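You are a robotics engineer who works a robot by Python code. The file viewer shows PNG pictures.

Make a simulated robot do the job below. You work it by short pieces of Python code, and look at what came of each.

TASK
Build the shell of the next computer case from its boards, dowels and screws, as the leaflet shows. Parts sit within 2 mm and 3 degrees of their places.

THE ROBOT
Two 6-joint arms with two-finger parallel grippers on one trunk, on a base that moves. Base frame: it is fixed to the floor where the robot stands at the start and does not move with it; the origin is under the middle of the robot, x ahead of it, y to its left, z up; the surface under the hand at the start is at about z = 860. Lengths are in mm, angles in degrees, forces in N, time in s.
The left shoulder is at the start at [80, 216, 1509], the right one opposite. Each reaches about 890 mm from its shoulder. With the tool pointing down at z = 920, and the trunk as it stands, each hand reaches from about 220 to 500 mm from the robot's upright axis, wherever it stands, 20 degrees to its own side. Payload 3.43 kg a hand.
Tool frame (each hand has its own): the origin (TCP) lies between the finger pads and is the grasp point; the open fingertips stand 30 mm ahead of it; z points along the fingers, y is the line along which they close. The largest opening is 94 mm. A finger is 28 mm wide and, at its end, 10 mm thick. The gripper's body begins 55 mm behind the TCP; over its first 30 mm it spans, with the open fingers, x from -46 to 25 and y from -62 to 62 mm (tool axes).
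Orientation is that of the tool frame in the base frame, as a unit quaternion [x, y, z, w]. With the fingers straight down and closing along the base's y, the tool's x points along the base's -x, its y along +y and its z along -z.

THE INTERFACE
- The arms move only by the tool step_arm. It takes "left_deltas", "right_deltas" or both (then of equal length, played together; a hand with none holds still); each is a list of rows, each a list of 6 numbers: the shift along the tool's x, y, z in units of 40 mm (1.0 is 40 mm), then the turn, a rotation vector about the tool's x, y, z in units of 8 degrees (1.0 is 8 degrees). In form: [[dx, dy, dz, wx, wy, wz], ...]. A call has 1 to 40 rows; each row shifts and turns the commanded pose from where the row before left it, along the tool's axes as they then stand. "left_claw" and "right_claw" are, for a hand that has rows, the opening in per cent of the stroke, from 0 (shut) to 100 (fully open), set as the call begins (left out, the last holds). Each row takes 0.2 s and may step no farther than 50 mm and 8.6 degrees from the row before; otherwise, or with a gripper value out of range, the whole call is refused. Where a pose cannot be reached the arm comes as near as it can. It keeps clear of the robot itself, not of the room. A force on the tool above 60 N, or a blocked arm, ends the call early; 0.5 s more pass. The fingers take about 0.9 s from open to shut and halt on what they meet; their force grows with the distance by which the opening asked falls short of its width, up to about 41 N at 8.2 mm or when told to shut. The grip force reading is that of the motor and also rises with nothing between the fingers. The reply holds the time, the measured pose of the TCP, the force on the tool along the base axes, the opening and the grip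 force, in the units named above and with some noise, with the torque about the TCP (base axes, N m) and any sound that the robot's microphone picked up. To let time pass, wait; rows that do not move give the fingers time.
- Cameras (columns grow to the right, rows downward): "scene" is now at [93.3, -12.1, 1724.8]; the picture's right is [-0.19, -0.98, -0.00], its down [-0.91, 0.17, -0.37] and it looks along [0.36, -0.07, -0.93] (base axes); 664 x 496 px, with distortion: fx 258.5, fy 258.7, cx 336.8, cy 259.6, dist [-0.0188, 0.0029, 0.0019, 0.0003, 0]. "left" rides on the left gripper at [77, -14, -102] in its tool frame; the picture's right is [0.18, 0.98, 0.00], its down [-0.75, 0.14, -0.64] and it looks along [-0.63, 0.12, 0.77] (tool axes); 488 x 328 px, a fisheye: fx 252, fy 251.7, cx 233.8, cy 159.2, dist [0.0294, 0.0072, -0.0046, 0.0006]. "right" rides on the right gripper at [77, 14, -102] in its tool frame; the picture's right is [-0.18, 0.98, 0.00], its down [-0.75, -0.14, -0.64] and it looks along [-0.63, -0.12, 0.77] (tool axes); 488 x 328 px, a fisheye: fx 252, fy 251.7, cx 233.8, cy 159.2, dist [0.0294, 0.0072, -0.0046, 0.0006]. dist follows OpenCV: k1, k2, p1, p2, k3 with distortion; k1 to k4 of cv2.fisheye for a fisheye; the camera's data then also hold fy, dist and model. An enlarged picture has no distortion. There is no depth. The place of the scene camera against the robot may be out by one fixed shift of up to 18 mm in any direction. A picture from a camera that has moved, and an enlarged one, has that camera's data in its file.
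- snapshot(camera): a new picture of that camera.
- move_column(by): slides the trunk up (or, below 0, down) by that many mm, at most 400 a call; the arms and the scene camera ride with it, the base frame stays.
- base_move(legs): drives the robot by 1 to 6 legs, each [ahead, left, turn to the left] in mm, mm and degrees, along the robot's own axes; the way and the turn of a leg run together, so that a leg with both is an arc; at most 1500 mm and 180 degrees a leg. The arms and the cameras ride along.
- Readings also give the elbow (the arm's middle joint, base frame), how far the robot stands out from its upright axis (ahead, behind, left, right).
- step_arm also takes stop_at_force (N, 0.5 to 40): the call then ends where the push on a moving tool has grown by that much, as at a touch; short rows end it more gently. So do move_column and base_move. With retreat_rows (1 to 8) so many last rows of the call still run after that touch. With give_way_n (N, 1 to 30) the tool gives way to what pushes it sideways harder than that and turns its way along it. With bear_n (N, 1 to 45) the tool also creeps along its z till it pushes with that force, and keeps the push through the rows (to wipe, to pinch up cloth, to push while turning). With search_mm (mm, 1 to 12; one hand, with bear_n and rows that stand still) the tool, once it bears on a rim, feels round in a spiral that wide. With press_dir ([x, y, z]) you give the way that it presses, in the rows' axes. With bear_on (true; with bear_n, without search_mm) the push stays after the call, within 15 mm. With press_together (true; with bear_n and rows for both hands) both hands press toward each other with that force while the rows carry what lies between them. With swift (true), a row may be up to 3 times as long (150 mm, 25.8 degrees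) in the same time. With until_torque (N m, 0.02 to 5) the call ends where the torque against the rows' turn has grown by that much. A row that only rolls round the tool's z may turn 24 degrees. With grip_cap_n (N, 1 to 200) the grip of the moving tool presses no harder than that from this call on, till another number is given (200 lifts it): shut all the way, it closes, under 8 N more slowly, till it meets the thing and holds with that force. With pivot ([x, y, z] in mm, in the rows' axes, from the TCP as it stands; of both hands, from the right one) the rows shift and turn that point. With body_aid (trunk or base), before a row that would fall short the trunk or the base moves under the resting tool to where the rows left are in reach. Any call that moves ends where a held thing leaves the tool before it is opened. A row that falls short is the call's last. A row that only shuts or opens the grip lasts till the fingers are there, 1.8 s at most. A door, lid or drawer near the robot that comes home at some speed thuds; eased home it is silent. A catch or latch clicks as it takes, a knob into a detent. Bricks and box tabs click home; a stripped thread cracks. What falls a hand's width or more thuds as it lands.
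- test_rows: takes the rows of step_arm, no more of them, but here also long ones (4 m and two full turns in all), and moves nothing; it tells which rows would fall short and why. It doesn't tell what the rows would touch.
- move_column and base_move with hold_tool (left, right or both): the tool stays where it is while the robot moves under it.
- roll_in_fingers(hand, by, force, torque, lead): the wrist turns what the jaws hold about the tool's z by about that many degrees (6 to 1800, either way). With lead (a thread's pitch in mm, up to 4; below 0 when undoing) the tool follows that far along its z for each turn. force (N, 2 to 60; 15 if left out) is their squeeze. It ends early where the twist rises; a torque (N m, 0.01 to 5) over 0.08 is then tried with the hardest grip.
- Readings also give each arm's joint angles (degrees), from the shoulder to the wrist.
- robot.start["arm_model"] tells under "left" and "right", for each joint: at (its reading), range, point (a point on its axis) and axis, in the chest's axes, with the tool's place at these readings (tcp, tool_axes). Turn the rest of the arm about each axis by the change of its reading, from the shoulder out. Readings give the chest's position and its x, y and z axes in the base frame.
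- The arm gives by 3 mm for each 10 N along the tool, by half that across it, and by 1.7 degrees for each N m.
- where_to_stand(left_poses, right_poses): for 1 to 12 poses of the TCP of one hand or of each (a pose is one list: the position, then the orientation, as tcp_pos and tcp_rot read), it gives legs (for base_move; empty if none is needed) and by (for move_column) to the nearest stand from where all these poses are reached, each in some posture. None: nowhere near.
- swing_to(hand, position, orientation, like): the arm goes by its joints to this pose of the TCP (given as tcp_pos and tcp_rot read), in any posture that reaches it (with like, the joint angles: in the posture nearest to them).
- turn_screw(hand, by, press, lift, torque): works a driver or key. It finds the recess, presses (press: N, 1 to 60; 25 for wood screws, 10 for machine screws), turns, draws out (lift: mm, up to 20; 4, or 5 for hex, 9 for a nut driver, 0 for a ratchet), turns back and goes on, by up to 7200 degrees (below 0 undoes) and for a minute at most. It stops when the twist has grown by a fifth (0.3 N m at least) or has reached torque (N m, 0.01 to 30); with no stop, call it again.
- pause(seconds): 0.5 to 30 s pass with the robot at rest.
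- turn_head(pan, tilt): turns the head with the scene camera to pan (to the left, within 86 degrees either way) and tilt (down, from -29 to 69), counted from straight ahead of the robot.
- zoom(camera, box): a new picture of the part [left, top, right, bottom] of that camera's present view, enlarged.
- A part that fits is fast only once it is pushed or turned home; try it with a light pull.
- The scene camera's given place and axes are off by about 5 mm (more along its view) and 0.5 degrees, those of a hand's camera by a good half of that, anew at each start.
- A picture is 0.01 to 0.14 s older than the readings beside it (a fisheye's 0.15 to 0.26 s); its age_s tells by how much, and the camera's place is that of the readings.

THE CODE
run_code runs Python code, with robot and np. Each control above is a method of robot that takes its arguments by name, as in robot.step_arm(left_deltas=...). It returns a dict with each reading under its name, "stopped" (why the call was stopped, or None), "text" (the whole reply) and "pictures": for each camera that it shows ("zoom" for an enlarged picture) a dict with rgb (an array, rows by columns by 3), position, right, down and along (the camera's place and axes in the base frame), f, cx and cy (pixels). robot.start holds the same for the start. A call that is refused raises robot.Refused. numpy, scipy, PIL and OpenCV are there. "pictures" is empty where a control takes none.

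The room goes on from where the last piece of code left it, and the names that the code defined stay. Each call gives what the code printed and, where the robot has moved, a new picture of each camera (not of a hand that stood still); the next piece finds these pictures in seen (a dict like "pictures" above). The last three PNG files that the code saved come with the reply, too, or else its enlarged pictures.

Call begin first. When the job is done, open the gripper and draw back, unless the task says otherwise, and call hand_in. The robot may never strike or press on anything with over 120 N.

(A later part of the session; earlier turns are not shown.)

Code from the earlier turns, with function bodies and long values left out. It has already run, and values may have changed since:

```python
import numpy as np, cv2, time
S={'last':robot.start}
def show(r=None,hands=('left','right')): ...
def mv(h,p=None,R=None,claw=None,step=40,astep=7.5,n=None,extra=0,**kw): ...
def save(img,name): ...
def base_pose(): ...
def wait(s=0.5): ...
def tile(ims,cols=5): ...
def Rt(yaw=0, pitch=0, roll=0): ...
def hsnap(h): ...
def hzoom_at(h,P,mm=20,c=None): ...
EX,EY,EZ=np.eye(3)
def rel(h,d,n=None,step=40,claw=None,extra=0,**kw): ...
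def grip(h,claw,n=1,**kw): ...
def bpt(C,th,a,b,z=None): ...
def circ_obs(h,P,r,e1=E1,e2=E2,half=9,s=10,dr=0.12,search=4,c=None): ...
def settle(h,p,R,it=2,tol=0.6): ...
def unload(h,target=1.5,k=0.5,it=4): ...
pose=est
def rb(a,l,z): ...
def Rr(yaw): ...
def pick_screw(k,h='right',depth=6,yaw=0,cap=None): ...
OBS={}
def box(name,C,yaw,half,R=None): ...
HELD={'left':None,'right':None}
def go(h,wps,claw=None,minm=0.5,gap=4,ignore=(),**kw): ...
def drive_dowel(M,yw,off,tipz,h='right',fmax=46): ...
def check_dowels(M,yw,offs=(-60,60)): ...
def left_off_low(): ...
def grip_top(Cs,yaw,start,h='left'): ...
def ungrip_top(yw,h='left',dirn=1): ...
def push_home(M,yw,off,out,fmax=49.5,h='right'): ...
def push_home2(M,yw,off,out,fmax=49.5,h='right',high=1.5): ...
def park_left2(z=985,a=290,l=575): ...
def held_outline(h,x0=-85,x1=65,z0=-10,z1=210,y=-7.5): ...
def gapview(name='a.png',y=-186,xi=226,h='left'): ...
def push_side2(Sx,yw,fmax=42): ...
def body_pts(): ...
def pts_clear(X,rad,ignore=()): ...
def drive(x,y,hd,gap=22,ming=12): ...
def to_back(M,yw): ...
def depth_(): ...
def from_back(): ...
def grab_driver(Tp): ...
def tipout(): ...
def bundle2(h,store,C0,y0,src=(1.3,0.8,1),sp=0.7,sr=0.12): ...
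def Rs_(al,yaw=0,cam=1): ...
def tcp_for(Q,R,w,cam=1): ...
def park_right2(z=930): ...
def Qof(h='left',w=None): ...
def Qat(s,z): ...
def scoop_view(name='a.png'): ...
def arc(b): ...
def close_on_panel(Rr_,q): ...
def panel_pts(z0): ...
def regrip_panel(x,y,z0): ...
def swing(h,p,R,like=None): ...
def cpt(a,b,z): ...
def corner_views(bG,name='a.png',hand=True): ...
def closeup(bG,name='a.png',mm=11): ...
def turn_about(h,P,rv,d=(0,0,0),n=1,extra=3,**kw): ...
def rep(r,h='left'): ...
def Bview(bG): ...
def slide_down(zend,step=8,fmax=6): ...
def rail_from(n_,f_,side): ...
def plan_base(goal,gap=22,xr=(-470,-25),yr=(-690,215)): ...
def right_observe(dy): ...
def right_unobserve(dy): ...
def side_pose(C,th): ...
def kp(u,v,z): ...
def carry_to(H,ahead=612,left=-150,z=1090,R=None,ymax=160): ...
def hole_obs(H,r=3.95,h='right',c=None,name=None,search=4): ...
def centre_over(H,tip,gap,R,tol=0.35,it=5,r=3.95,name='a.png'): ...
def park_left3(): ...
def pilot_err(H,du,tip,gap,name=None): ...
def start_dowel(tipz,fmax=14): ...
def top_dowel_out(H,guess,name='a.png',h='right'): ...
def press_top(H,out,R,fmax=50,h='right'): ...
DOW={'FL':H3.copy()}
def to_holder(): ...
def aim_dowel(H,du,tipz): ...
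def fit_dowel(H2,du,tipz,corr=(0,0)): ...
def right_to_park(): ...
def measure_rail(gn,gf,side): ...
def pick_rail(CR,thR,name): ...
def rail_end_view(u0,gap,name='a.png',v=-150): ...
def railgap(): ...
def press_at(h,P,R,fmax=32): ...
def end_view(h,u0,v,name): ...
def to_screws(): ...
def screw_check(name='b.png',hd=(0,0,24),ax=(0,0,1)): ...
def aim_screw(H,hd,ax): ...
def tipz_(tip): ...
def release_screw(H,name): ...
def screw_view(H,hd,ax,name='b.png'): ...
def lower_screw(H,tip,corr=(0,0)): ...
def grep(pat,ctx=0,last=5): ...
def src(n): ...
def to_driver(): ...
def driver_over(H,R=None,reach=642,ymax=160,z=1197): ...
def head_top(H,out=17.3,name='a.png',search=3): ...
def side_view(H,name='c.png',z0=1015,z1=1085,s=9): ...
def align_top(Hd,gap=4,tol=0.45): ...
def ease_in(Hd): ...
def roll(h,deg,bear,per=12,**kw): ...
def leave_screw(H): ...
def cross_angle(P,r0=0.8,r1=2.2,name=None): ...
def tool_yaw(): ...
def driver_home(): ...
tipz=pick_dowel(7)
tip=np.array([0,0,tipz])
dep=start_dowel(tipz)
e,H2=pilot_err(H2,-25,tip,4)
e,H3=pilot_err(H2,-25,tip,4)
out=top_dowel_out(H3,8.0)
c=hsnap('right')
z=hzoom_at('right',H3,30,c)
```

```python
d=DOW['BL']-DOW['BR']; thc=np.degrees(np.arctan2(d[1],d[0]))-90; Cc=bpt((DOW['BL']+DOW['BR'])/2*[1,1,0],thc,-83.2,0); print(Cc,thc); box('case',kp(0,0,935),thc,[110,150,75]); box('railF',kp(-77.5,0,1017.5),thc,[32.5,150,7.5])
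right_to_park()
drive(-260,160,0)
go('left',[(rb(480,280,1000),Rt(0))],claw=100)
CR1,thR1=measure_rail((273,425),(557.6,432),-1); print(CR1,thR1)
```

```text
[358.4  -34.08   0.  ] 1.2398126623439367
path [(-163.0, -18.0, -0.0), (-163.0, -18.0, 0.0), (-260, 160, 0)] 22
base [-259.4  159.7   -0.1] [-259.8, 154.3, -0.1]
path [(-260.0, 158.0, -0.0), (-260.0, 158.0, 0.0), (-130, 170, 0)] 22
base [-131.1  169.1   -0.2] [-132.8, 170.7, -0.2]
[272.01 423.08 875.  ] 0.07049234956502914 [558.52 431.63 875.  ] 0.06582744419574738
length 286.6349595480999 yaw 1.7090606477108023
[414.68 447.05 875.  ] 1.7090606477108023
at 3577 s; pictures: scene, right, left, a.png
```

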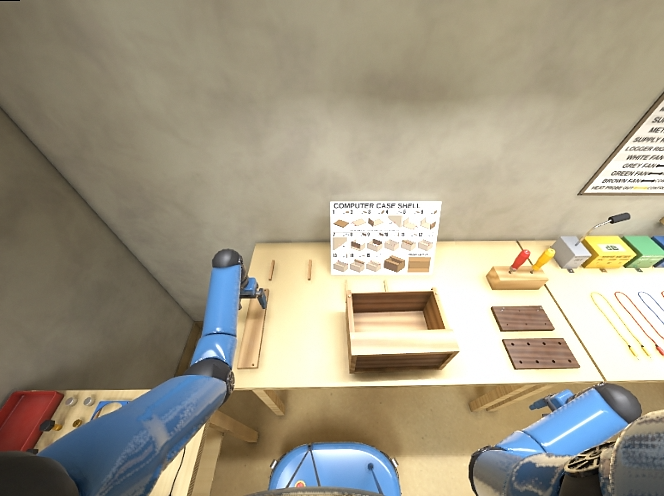

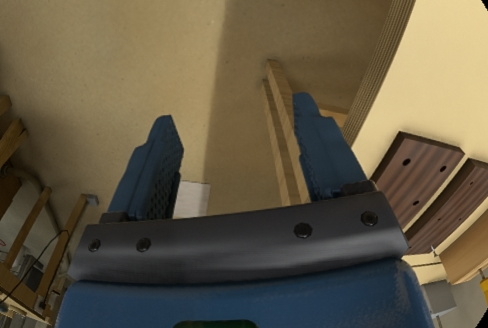

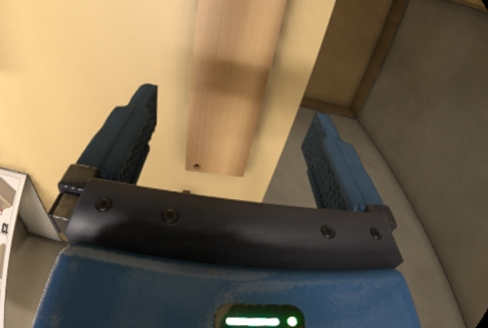

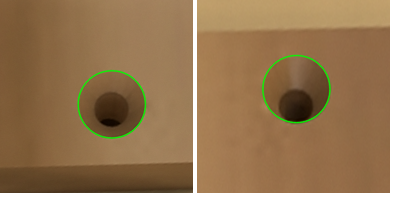

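```python
offR=pick_rail(CR1,thR1,'R1')
go('left',[((470,445,1000),Rt(0)),((520,440,1100),Rt(0)),((520,440,1100),Rt(-90+thc))],step=30,astep=6); show()
```

```text
grip left 64.3 40.8  
rail bottom centre in tool [-1.65 -0.33 33.26] [-0.04  0.17  0.84] [0.0, 0.0, 0.0]
[ 0.06 -0.11 -1.89] [0.03, -0.01, 0.0]
t 3596.3 stopped: None
  left [520.0, 442.5, 1099.3] x [-0.025, 1.0, -0.001] z [-0.004, -0.001, -1.0] F [0.3, 0.4, -2.9] T [0.0, -0.01, 0.04] w 64.3 g 40.4
  right [96.8, -420.4, 929.6] x [-0.339, 0.941, 0.001] z [-0.006, -0.001, -1.0] F [-0.1, 0.5, 0.4] T [-0.03, 0.02, -0.01] w 70.3 g 0.1
at 3596 s; pictures: scene, left
```

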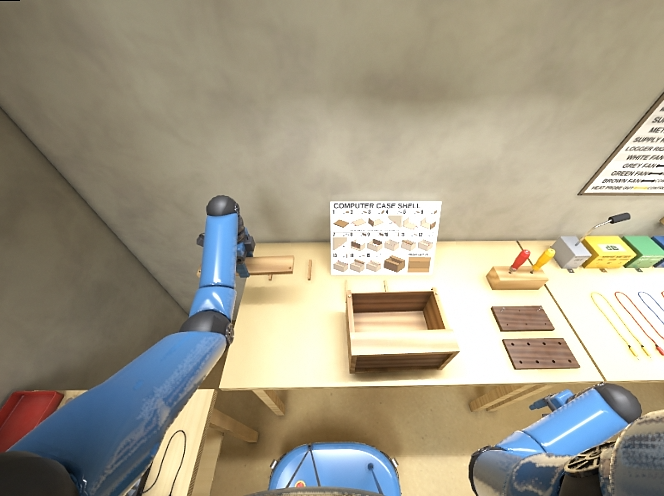

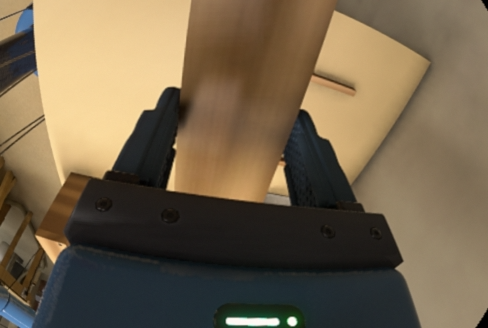

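```python
PR=kp(77.5,0,1010); b=base_pose(); p=pose('left')[0]; drive(PR[0]-(p[0]-b[0])+10,PR[1]-(p[1]-b[1]),0)
Rr_=Rt(-90+thc); mv('left',PR+[0,0,14]-Rr_.apply(offR),Rr_,step=10,stop_at_force=4); settle('left',PR+[0,0,14]-Rr_.apply(offR),Rr_,2); show()
go('right',[(rb(400,-520,990),Rt(-20)),(rb(590,-260,1085),Rt(45)),(kp(58,-200,1085),Rt(90+thc))],claw=100); wait()
c=rail_end_view(77.5,14)
o1=circ_obs('right',kp(58.2,-142.5,1039),4.18,half=9,s=12,search=4,c=c); o2=circ_obs('right',kp(58.2,-142.5,1010),1.27,half=6,s=12,search=3,c=c)
print(o1['P']-kp(58.2,-142.5,1039),o1['r'],o1['sc'],o2['P']-kp(58.2,-142.5,1010),o2['r'],o2['sc']); save(tile([o1['im'],o2['im']]),'b.png')
```

```text
path [(-129.0, 170.0, -0.0), (-129.0, 170.0, 0.0), (-203.0, -305.0, 0.0)] 22
base [-206.6 -301.3   -0.2] [-199.8, -297.4, -0.2]
t 3605.0 stopped: None
  left [434.4, -30.3, 1057.4] x [-0.018, 1.0, -0.001] z [-0.004, -0.001, -1.0] F [0.2, 0.1, -1.5] T [0.04, 0.0, -0.02] w 64.3 g 40.8
  right [20.2, -890.8, 929.4] x [-0.339, 0.941, 0.001] z [-0.006, -0.001, -1.0] F [-0.9, 0.6, -0.1] T [-0.01, -0.02, -0.01] w 70.3 g 0.1
[-1.31  4.03  0.  ] 4.205388250016375 0.04752058535814285 [-0.88  0.71  0.  ] 1.2893628535534951 0.07840428501367569
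at 3613 s; pictures: scene, right, left, a.png, b.png
```

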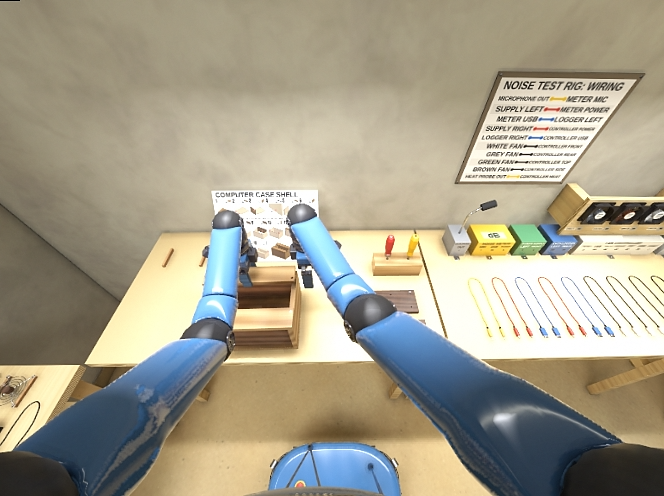

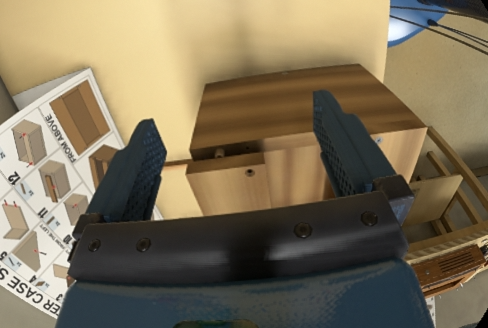

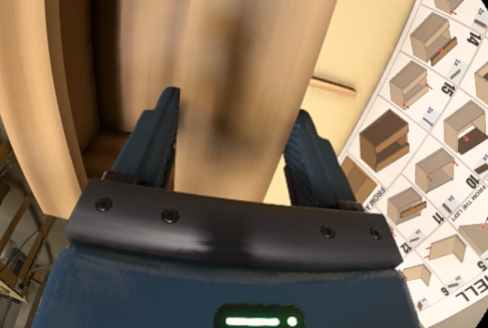

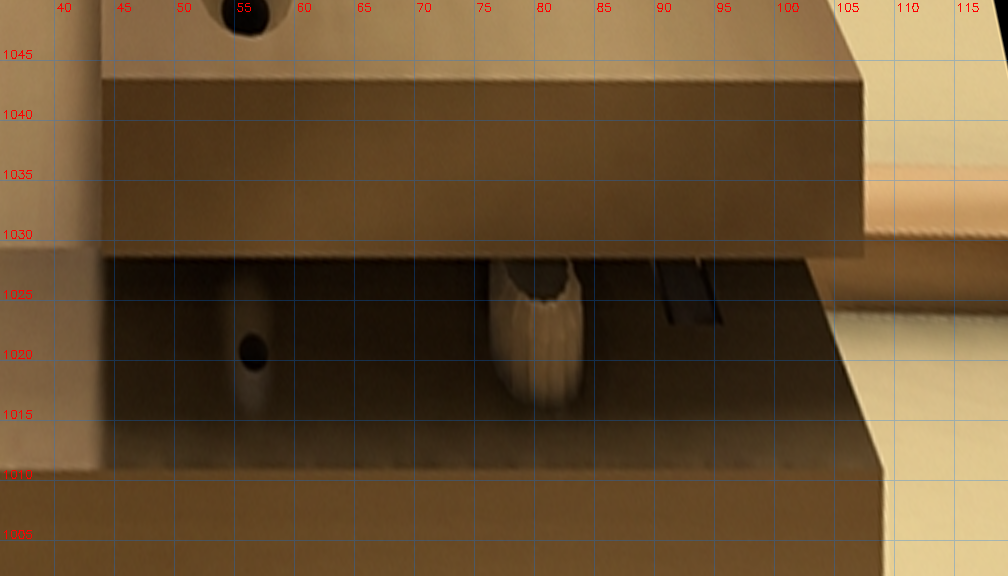

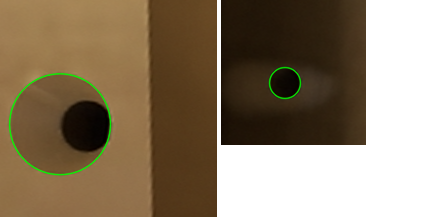

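```python
def rail_err(gap):
    c=rail_end_view(77.5,gap)
    o1=circ_obs('right',kp(58.2,-142.5,1025+gap),4.18,half=9,s=12,search=4,c=c); o2=circ_obs('right',kp(58.2,-142.5,1010),1.27,half=6,s=12,search=3,c=c)
    print(o1['P']-kp(58.2,-142.5,1025+gap),o1['r'],o1['sc'],o2['P']-kp(58.2,-142.5,1010),o2['r'],o2['sc']); return o1['P']-o2['P']-[0,0,15+gap]
p,R=pose('left'); mv('left',p+[0.6,-3.3,-1],Rr_,n=3); wait(); g=railgap(); print(g,pose('left')[0],pose('left')[1].apply(EX)); print(rail_err(g))
```

```text
13.95077425639056 [ 437.48  -32.15 1057.21] [-0.02  1.    0.  ]
[0.45 0.98 0.  ] 4.214868623229777 0.07524159550666809 [-0.59  0.36  0.  ] 1.2780204768404044 0.07639247924089432
[1.04 0.62 0.  ]
at 3614 s; pictures: scene, left, a.png
```

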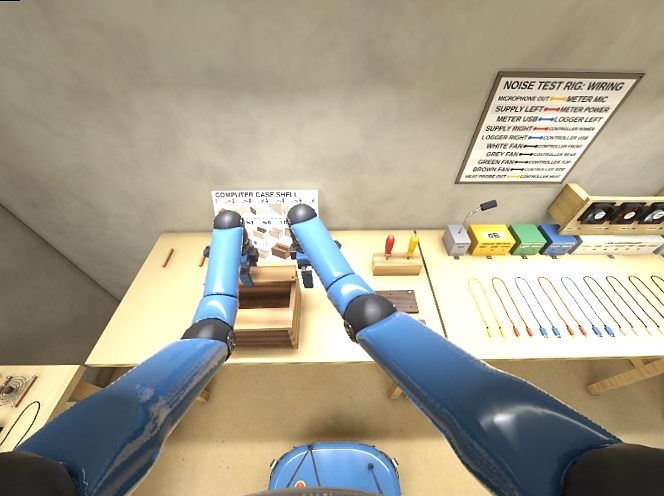

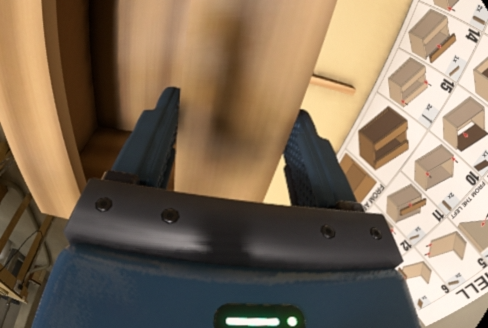

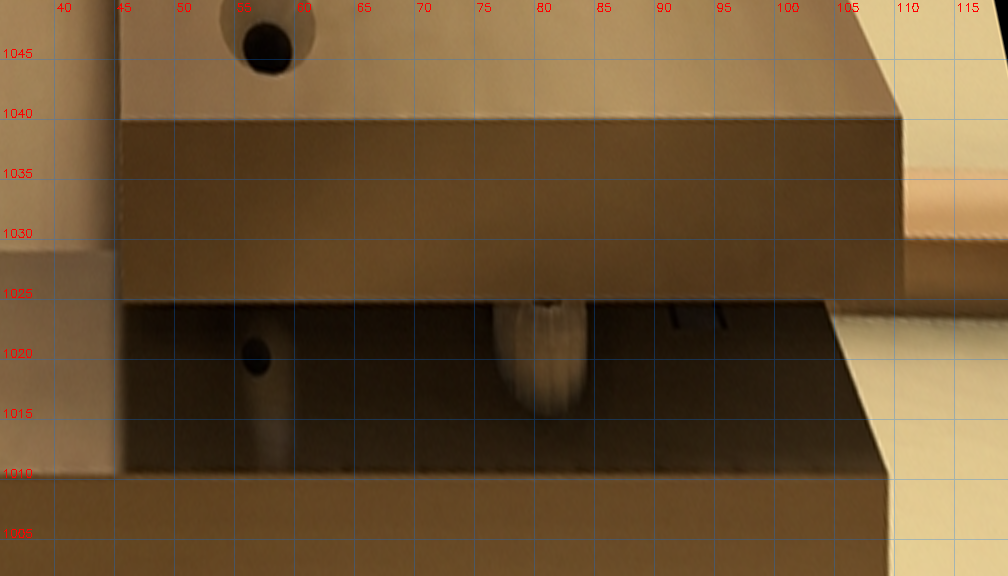

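```python
rel('left',[-1.0,-0.1,-3],n=2); wait(); g=railgap(); print(g); e=rail_err(g); print(e)
for i in range(9):
    k=0.5 if i==0 else 0
    r=rel('left',[-k*e[0],-k*e[1]*0.5,-1.5],n=1,extra=3); F=r['left_mean force']; print(round(railgap(),1),F,r['left_wrist_torque'])
    if F[2]>6: break
c=rail_end_view(77.5,6)
```

```text
10.824169054260778
[0.39 0.33 0.  ] 4.2078842710052475 0.07609392702579498 [-0.44 -0.05  0.  ] 0.9993367327733823 0.0600811205804348
[0.83 0.38 0.  ]
9.1 [-0.02, -0.12, -1.98] [0.0, -0.01, -0.02]
6.7 [-0.1, -0.14, -2.24] [0.03, -0.01, 0.0]
5.8 [-0.36, 1.22, -2.02] [0.12, 0.07, 0.08]
5.8 [-0.86, 2.33, -0.6] [0.27, 0.03, 0.14]
5.4 [-1.36, 2.44, 1.94] [0.23, 0.1, 0.06]
4.8 [0.3, 2.7, 3.02] [0.21, 0.07, 0.0]
4.6 [-1.33, 2.45, 4.99] [0.18, 0.13, 0.05]
4.6 [-1.24, 2.4, 7.55] [0.2, 0.1, 0.0]
at 3624 s; pictures: scene, left, a.png
```

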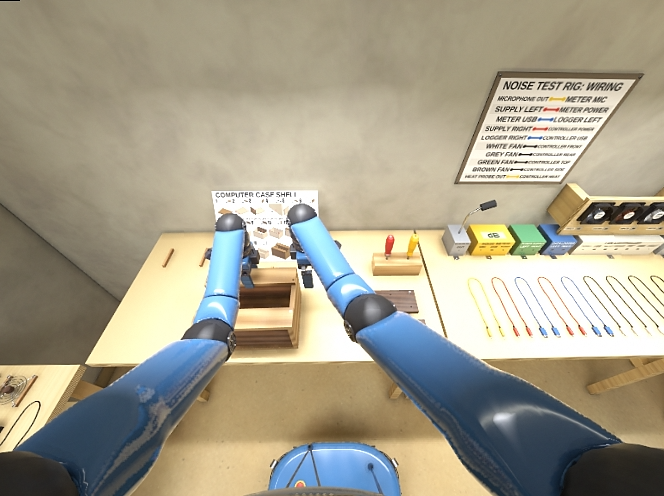

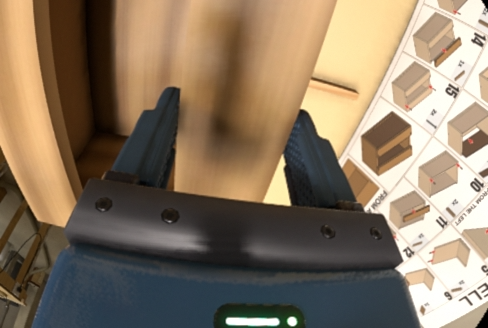

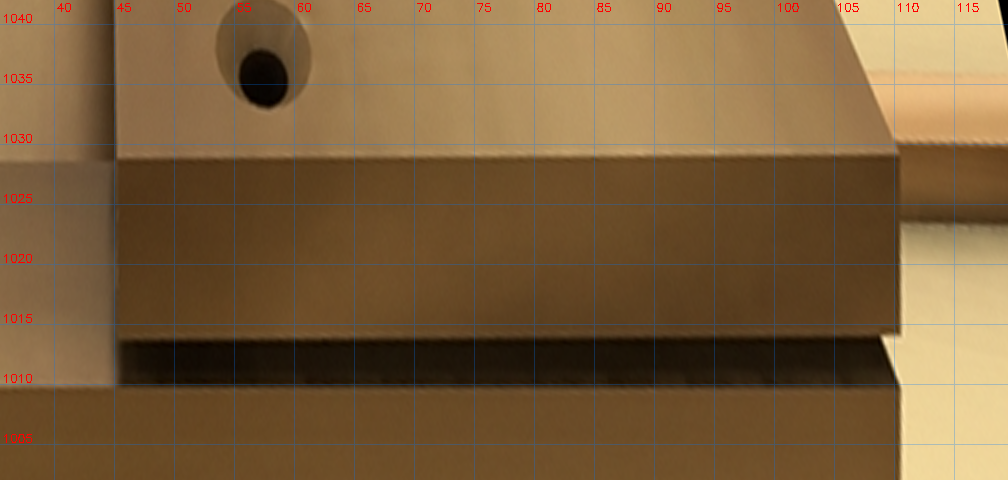

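```python
F=np.array(r['left_mean force'])
for i in range(12):
    lat=np.clip(0.1*F[:2]*(np.abs(F[:2])>1.5),-1,1)
    r=rel('left',[lat[0],lat[1],-2.5],n=2,extra=3); F=np.array(r['left_mean force']); g=railgap(); print(round(g,1),F,r['left_wrist_torque'])
    if F[2]>32 or g<-2 or r['stopped']: break
rel('left',[0,0,F[2]*0.28],n=5); wait(); print(S['last']['left_mean force'])
c=rail_end_view(77.5,3)
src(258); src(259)
```

```text
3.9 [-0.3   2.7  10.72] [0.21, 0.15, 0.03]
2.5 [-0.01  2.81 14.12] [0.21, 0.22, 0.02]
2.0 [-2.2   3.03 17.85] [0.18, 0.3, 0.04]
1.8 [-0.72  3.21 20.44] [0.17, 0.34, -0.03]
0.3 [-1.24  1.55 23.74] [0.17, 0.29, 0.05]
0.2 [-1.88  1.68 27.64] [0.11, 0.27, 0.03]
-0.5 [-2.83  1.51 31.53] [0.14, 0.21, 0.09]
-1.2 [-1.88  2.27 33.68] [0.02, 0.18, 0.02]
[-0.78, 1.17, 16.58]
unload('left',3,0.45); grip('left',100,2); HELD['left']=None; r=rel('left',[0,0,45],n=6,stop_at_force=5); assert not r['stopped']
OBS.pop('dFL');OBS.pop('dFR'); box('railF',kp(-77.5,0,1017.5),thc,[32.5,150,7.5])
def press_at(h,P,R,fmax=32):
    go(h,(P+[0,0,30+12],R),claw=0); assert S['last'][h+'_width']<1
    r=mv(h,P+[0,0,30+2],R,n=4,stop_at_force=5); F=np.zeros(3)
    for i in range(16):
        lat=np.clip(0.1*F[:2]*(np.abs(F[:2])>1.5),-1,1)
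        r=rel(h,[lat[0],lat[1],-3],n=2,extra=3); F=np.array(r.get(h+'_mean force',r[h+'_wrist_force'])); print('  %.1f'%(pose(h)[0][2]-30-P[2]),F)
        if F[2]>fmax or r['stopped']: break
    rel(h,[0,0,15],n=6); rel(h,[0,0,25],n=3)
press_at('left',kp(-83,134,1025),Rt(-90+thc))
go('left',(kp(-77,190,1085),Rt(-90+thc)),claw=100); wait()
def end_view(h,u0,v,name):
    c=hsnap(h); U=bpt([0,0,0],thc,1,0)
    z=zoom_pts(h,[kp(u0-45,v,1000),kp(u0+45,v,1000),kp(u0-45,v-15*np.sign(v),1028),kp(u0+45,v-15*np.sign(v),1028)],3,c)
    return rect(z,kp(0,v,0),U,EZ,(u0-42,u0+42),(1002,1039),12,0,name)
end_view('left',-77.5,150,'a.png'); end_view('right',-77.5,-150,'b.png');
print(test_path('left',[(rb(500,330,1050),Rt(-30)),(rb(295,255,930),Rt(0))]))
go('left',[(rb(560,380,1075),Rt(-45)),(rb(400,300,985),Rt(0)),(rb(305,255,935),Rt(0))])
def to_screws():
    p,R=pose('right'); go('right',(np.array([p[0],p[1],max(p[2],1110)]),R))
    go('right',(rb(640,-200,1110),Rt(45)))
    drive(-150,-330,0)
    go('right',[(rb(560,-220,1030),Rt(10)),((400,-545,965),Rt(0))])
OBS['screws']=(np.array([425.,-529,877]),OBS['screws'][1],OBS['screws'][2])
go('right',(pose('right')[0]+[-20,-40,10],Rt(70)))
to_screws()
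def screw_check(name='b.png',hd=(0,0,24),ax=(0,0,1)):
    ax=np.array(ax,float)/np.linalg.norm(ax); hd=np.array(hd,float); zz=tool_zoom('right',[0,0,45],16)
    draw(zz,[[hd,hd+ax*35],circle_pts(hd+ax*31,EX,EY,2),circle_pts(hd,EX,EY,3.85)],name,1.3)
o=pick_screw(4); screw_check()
at 3634 s; pictures: scene, left, a.png
```

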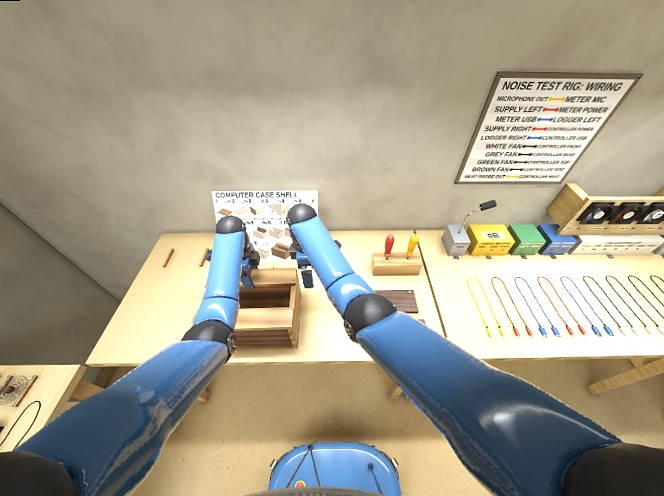

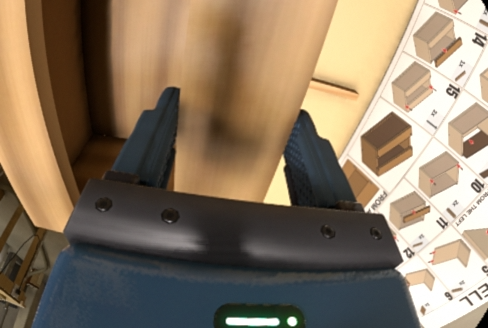

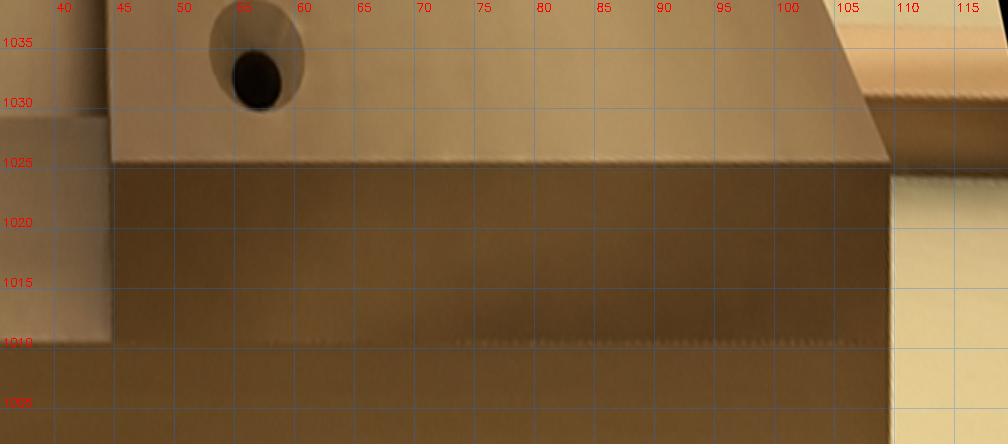

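```python
unload('left',3,0.45); grip('left',100,2); HELD['left']=None; r=rel('left',[0,0,45],n=6,stop_at_force=5); assert not r['stopped']
OBS.pop('dBL');OBS.pop('dBR'); box('railB',kp(77.5,0,1017.5),thc,[32.5,150,7.5])
press_at('left',kp(83,134,1025),Rt(-90+thc),fmax=28)
go('left',(kp(77,190,1085),Rt(-90+thc)),claw=100); wait()
end_view('left',77.5,150,'a.png'); end_view('right',77.5,-150,'b.png');
```

```text
unloaded [2.45 0.11 2.5 ]
  grip left 93.3 0.0  
  0.4 [-0.2  -0.25 -0.52]
  0.4 [0.4  0.25 5.85]
  0.4 [-0.89  0.14 10.86]
  0.3 [-0.54  0.42 15.65]
  0.2 [-1.04  0.53 21.3 ]
  0.6 [-3.34  0.3  26.07]
  0.5 [-2.24  0.63 32.18]
at 3656 s; pictures: scene, left, a.png, b.png
```

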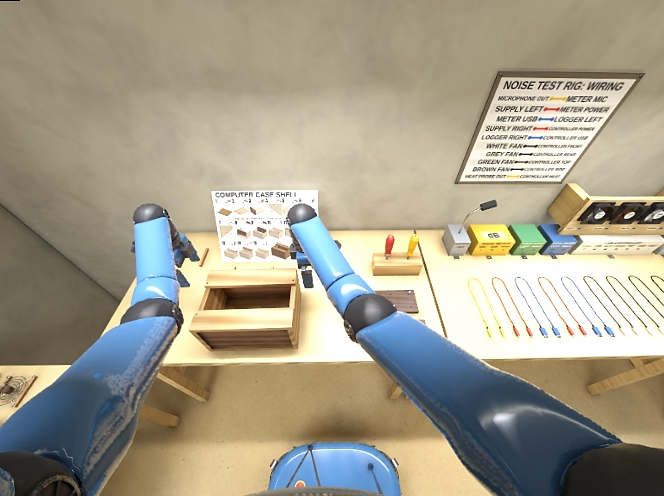

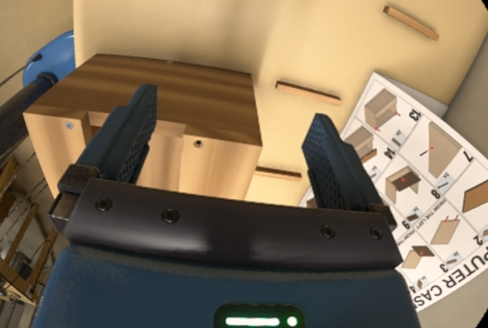

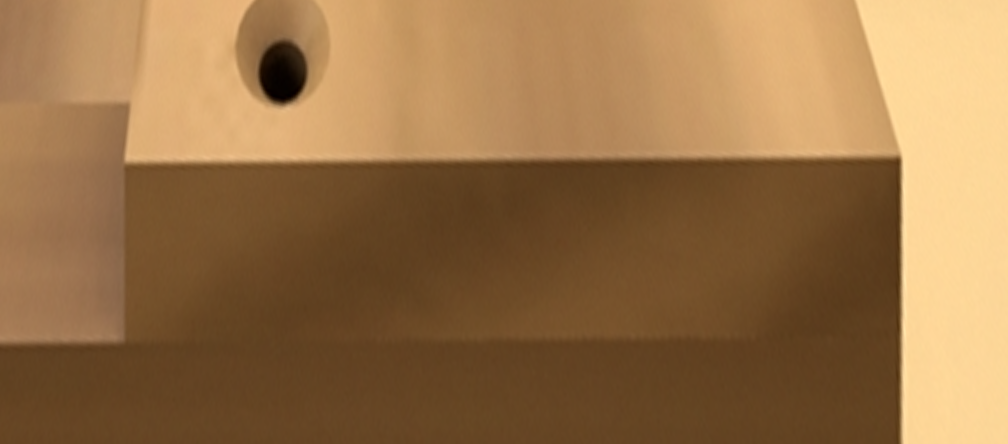

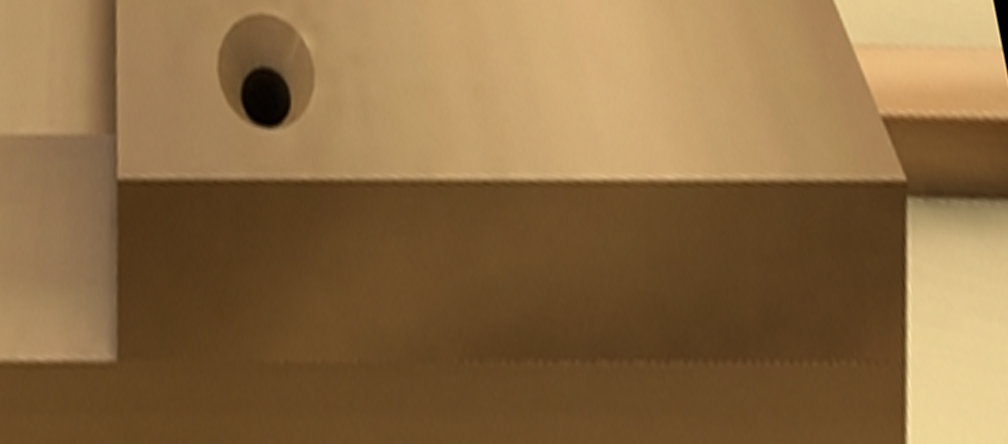

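```python
go('left',[(rb(560,380,1075),Rt(-45)),(rb(400,300,985),Rt(0)),(rb(305,255,935),Rt(0))])
go('right',(pose('right')[0]+[-20,-40,10],Rt(70)))
to_screws()
o=pick_screw(3); screw_check('b.png',(0,0.1,23.0),(-0.014,0.03,1))
```

```text
Traceback (most recent call last):
  File "code316", line 1, in <module>
    go('left',[(rb(560,380,1075),Rt(-45)),(rb(400,300,985),Rt(0)),(rb(305,255,935),Rt(0))])
    ~~^^^^^^^^^^^^^^^^^^^^^^^^^^^^^^^^^^^^^^^^^^^^^^^^^^^^^^^^^^^^^^^^^^^^^^^^^^^^^^^^^^^^^
  File "code116", line 56, in go
    if c_[0]<gap: raise RuntimeError('too close: %s'%(c_,))
                  ^^^^^^^^^^^^^^^^^^^^^^^^^^^^^^^^^^^^^^^^^
RuntimeError: too close: (-25.3, 'case', array([ 244.,   21., 1012.]))
at 3656 s; pictures: none, as the robot has not moved
```

```python
go('right',(pose('right')[0]+[-20,-40,10],Rt(70)))
drive(-380,-300,0)
go('left',[(rb(560,380,1075),Rt(-45)),(rb(400,300,985),Rt(0)),(rb(305,255,935),Rt(0))])
to_screws()
o=pick_screw(3); screw_check('b.png',(0,0.1,23.0),(-0.014,0.03,1))
```

```text
path [(-205.0, -301.0, -0.0), (-205.0, -301.0, 0.0), (-380, -300, 0)] 22
base [-380.9 -300.3   -0.2] [-383.3, -296.6, -0.3]
path [(-383.0, -301.0, -0.0), (-383.0, -301.0, 0.0), (-150, -330, 0)] 22
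base [-148.9 -328.7   -0.1] [-152.8, -330.5, -0.1]
  offset [ -0.88   0.22 -23.86] 3.96 0.077
  offset [ -0.29   0.22 -22.85] 3.94 0.075
  offset [  0.79   0.23 -23.01] 3.93 0.067
  grip right 6.3 41.2  
  F [0.37 0.26 0.08]
t 3685.8 stopped: None
  right [453.2, -458.9, 973.2] x [-1.0, 0.0, -0.002] z [0.002, 0.0, -1.0] F [0.6, -0.2, 0.1] T [-0.02, -0.01, 0.01] w 6.3 g 40.9
at 3686 s; pictures: scene, right, left, b.png
```

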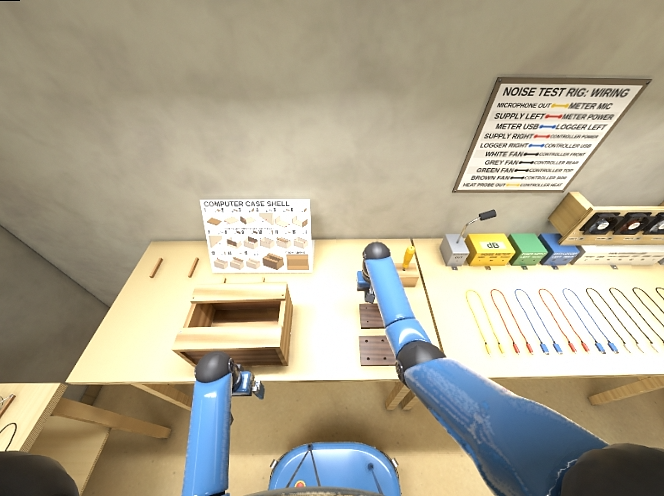

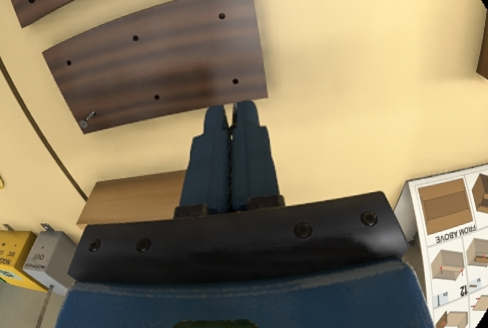

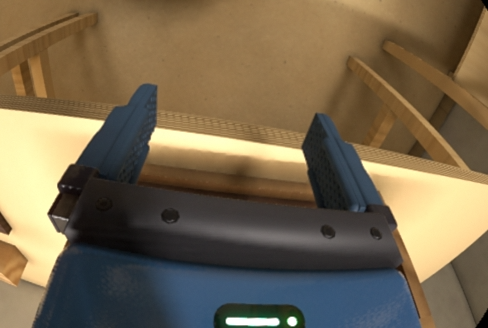

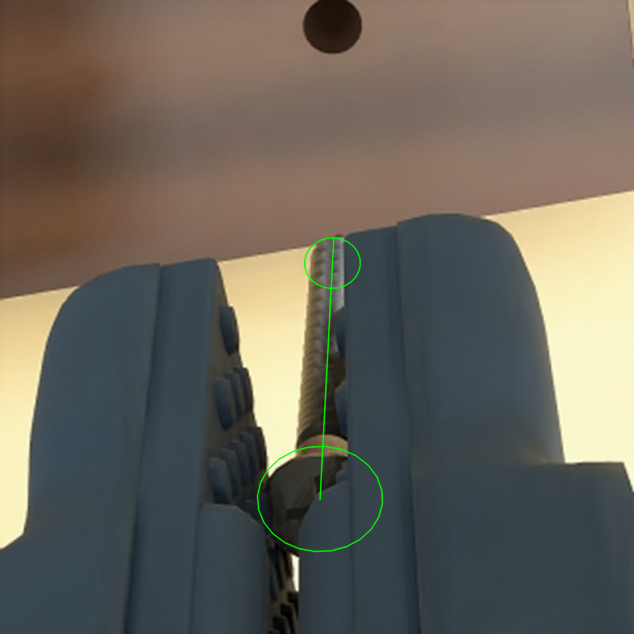

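```python
hd=(0.5,0.1,23.5); ax=(-0.028,0.042,1); screw_check('c.png',hd,ax)
HS,tipS=aim_screw(kp(58.2,142.5,1025),hd,ax); print(HS,tipS)
wait(); print(tipz_(tipS)-HS); screw_view(HS,hd,ax)
```

```text
path [(-149.0, -328.0, -0.0), (-149.0, -328.0, 0.0), (-228.0, 160.0, 0.0)] 22
base [-226.4  163.3   -0.3] [-227.7, 161.2, -0.3]
[ 413.82  110.13 1025.  ] 0.06273311376571655
   24 [ 413.93  110.26 1025.  ] 4.23 0.062 [-1.01 -0.13  0.3 ]
   24 [ 414.85  110.79 1025.  ] 4.22 0.063 [ 0.31 -0.2   0.51]
   14 [ 414.28  109.96 1025.  ] 4.22 0.058 [-0.18 -0.42 -0.2 ]
[ 414.28  109.96 1025.  ] [-0.48  1.57 58.46]
[-2.34  0.42  2.71]
at 3700 s; pictures: scene, right, left, c.png, a.png, b.png
```

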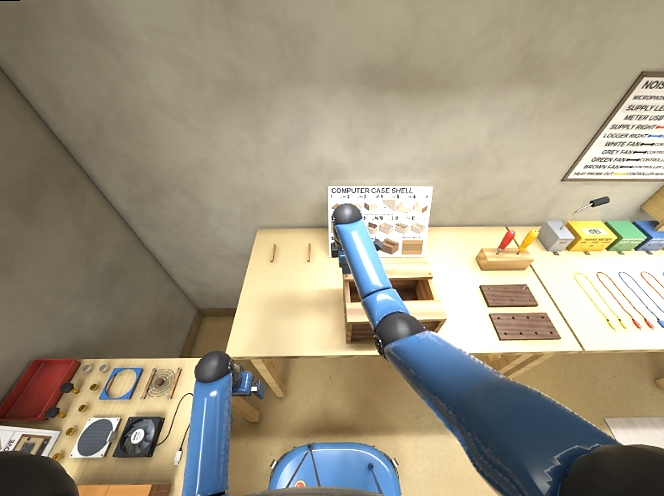

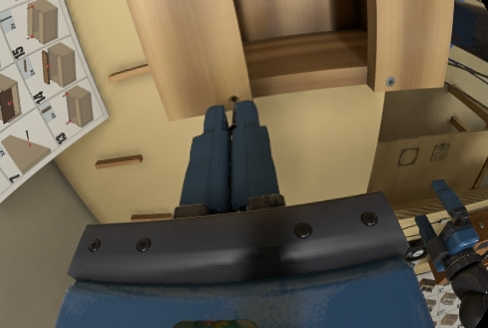

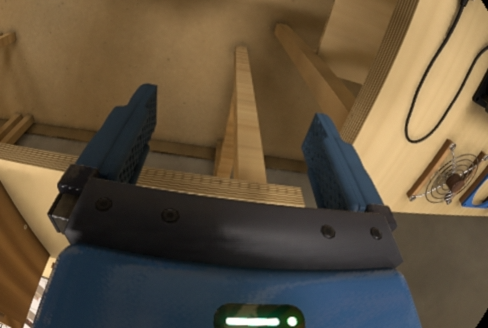

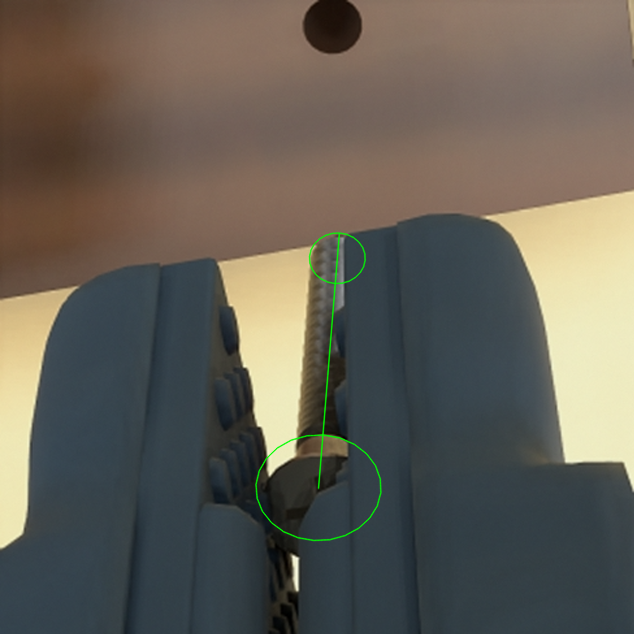

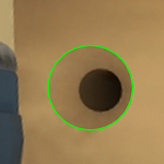

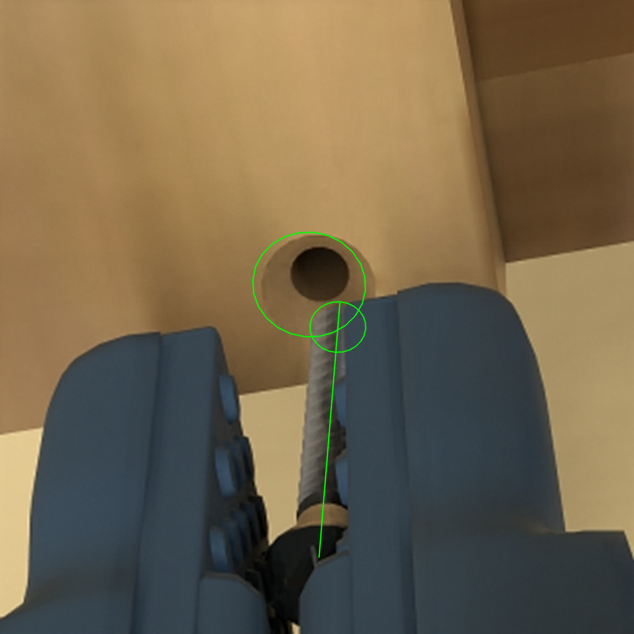

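```python
rel('right',[1.2,-0.1,0]); wait(); print(tipz_(tipS)-HS)
lower_screw(HS,tipS,(-0.4,0.2))
```

```text
[-1.41 -0.29  2.29]
[1.29 0.55 1.09] [-0.03  0.07 -0.06]
[ 0.47  0.46 -1.44] [-0.16  0.4  -0.28]
[ 0.45 -0.8  -4.15] [-0.13  0.38 -0.06]
[ 0.26 -0.39 -6.32] [-0.05  0.58  0.64]
[ 0.69 -1.28 -8.59] [-0.69 -0.27  0.17]
[  0.86  -0.43 -11.65] [-0.36 -0.17  0.06]
[  1.    -1.33 -15.65] [-0.18  1.31  0.87]
[  1.1   -1.69 -16.09] [-0.11  1.76  1.25]
[  0.58  -1.99 -16.97] [-0.3   2.09  1.22]
[  0.72  -1.81 -17.88] [-0.45  2.53  1.34]
[ -0.63  -2.15 -19.08] [-0.48  1.7   3.03]
[ -0.61  -1.76 -19.44] [-0.91  1.36  4.78]
at 3717 s; pictures: scene, right, b.png
```

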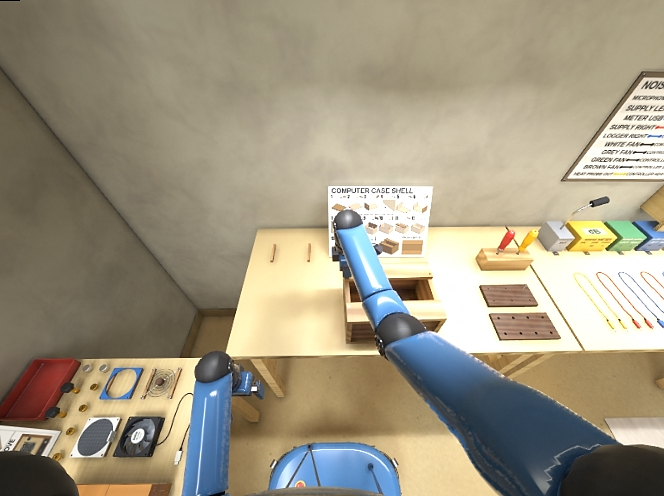

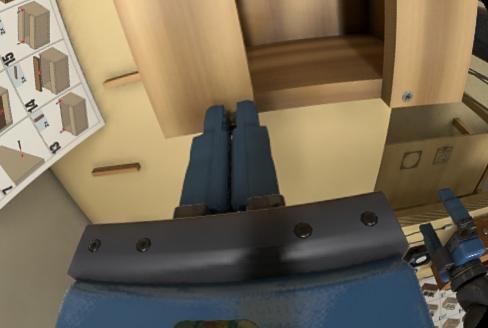

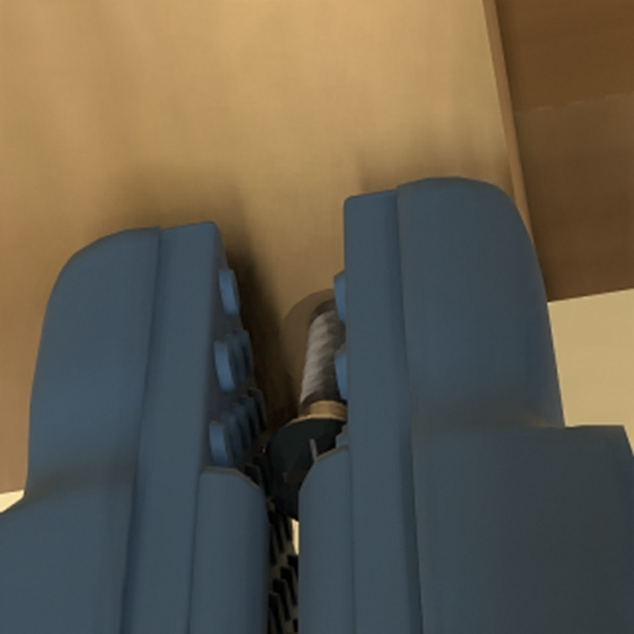

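```python
release_screw(HS,'scBL'); HBL=HS.copy()
to_screws()
o=pick_screw(5); screw_check('b.png',(0,0.1,23.0),(-0.014,0.03,1))
```

```text
unloaded [-0.59  0.28  2.93]
  grip right 33.0 0.1  
[ 0.03 -0.08  0.31]
path [(-226.0, 164.0, -0.0), (-226.0, 164.0, 0.0), (-150, -330, 0)] 22
base [-150.4 -333.7    0.2] [-148.6, -330.4, 0.1]
  offset [ -1.96   0.9  -25.55] 3.95 0.078
  offset [  0.88  -0.12 -24.93] 3.93 0.075
  offset [ -0.36  -0.11 -24.87] 3.95 0.077
  grip right 6.0 40.6  
  F [-0.38  0.51 -0.27]
t 3746.0 stopped: None
  right [454.2, -599.2, 973.7] x [-1.0, 0.004, -0.002] z [0.002, -0.004, -1.0] F [0.2, 0.6, -0.2] T [0.0, 0.02, 0.01] w 6.0 g 40.6
at 3746 s; pictures: scene, right, left, a.png, b.png
```

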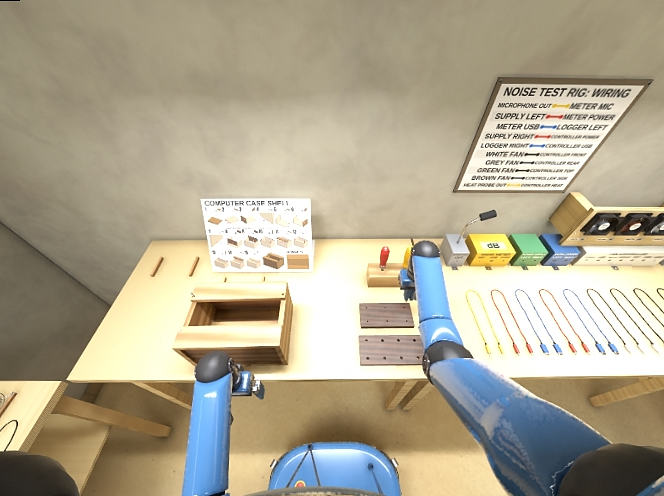

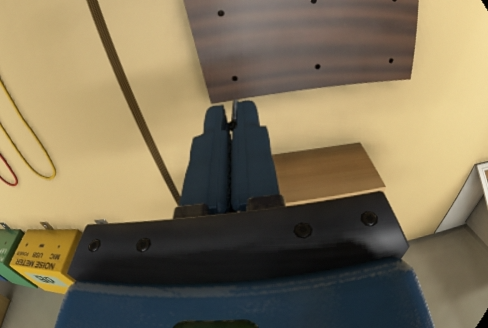

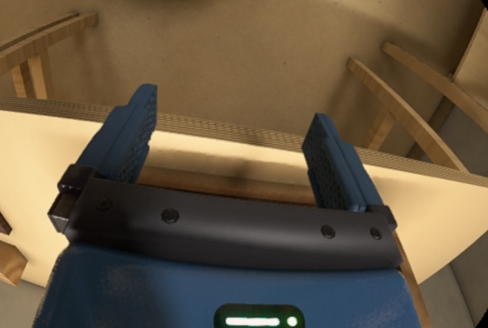

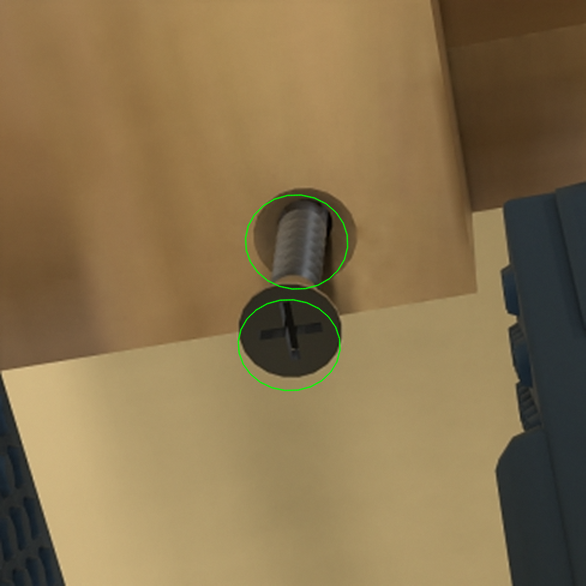

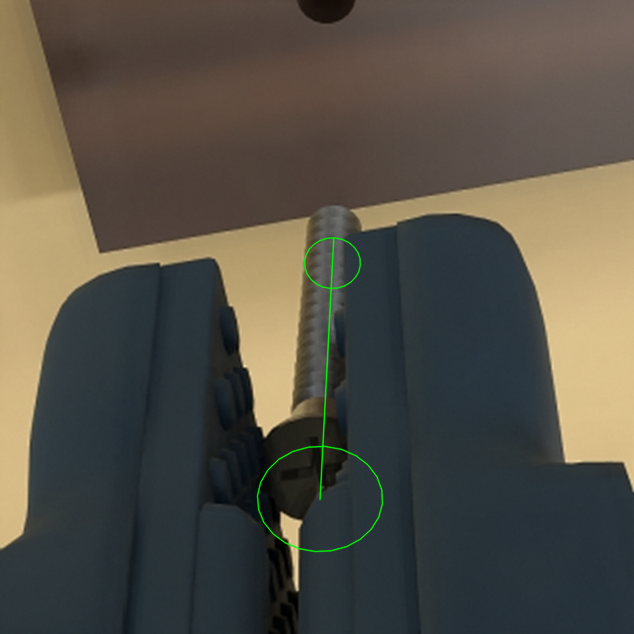

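```python
hd=(0.8,-0.35,25.6); ax=(0.003,0.046,1); screw_check('c.png',hd,ax)
HS,tipS=aim_screw(kp(58.2,-142.5,1025),hd,ax); print(HS,tipS)
wait(); print(tipz_(tipS)-HS); screw_view(HS,hd,ax)
```

```text
path [(-151.0, -332.0, 0.0), (-151.0, -332.0, 0.0), (-242.0, -25.0, 0.0)] 22
base [-238.   -23.5    0.3] [-236.4, -22.1, 0.1]
[ 419.   -176.13 1025.  ] 0.0774150863289833
   24 [ 419.05 -175.1  1025.  ] 4.21 0.077 [-0.4  -0.19 -0.27]
   14 [ 419.35 -174.37 1025.  ] 4.21 0.076 [ 0.74  0.67 -0.  ]
   14 [ 420.07 -175.43 1025.  ] 4.22 0.077 [ 0.2  -0.36 -0.23]
[ 420.07 -175.43 1025.  ] [ 0.9   1.26 60.56]
[-0.1   0.57  3.08]
at 3760 s; pictures: scene, right, left, c.png, a.png, b.png
```

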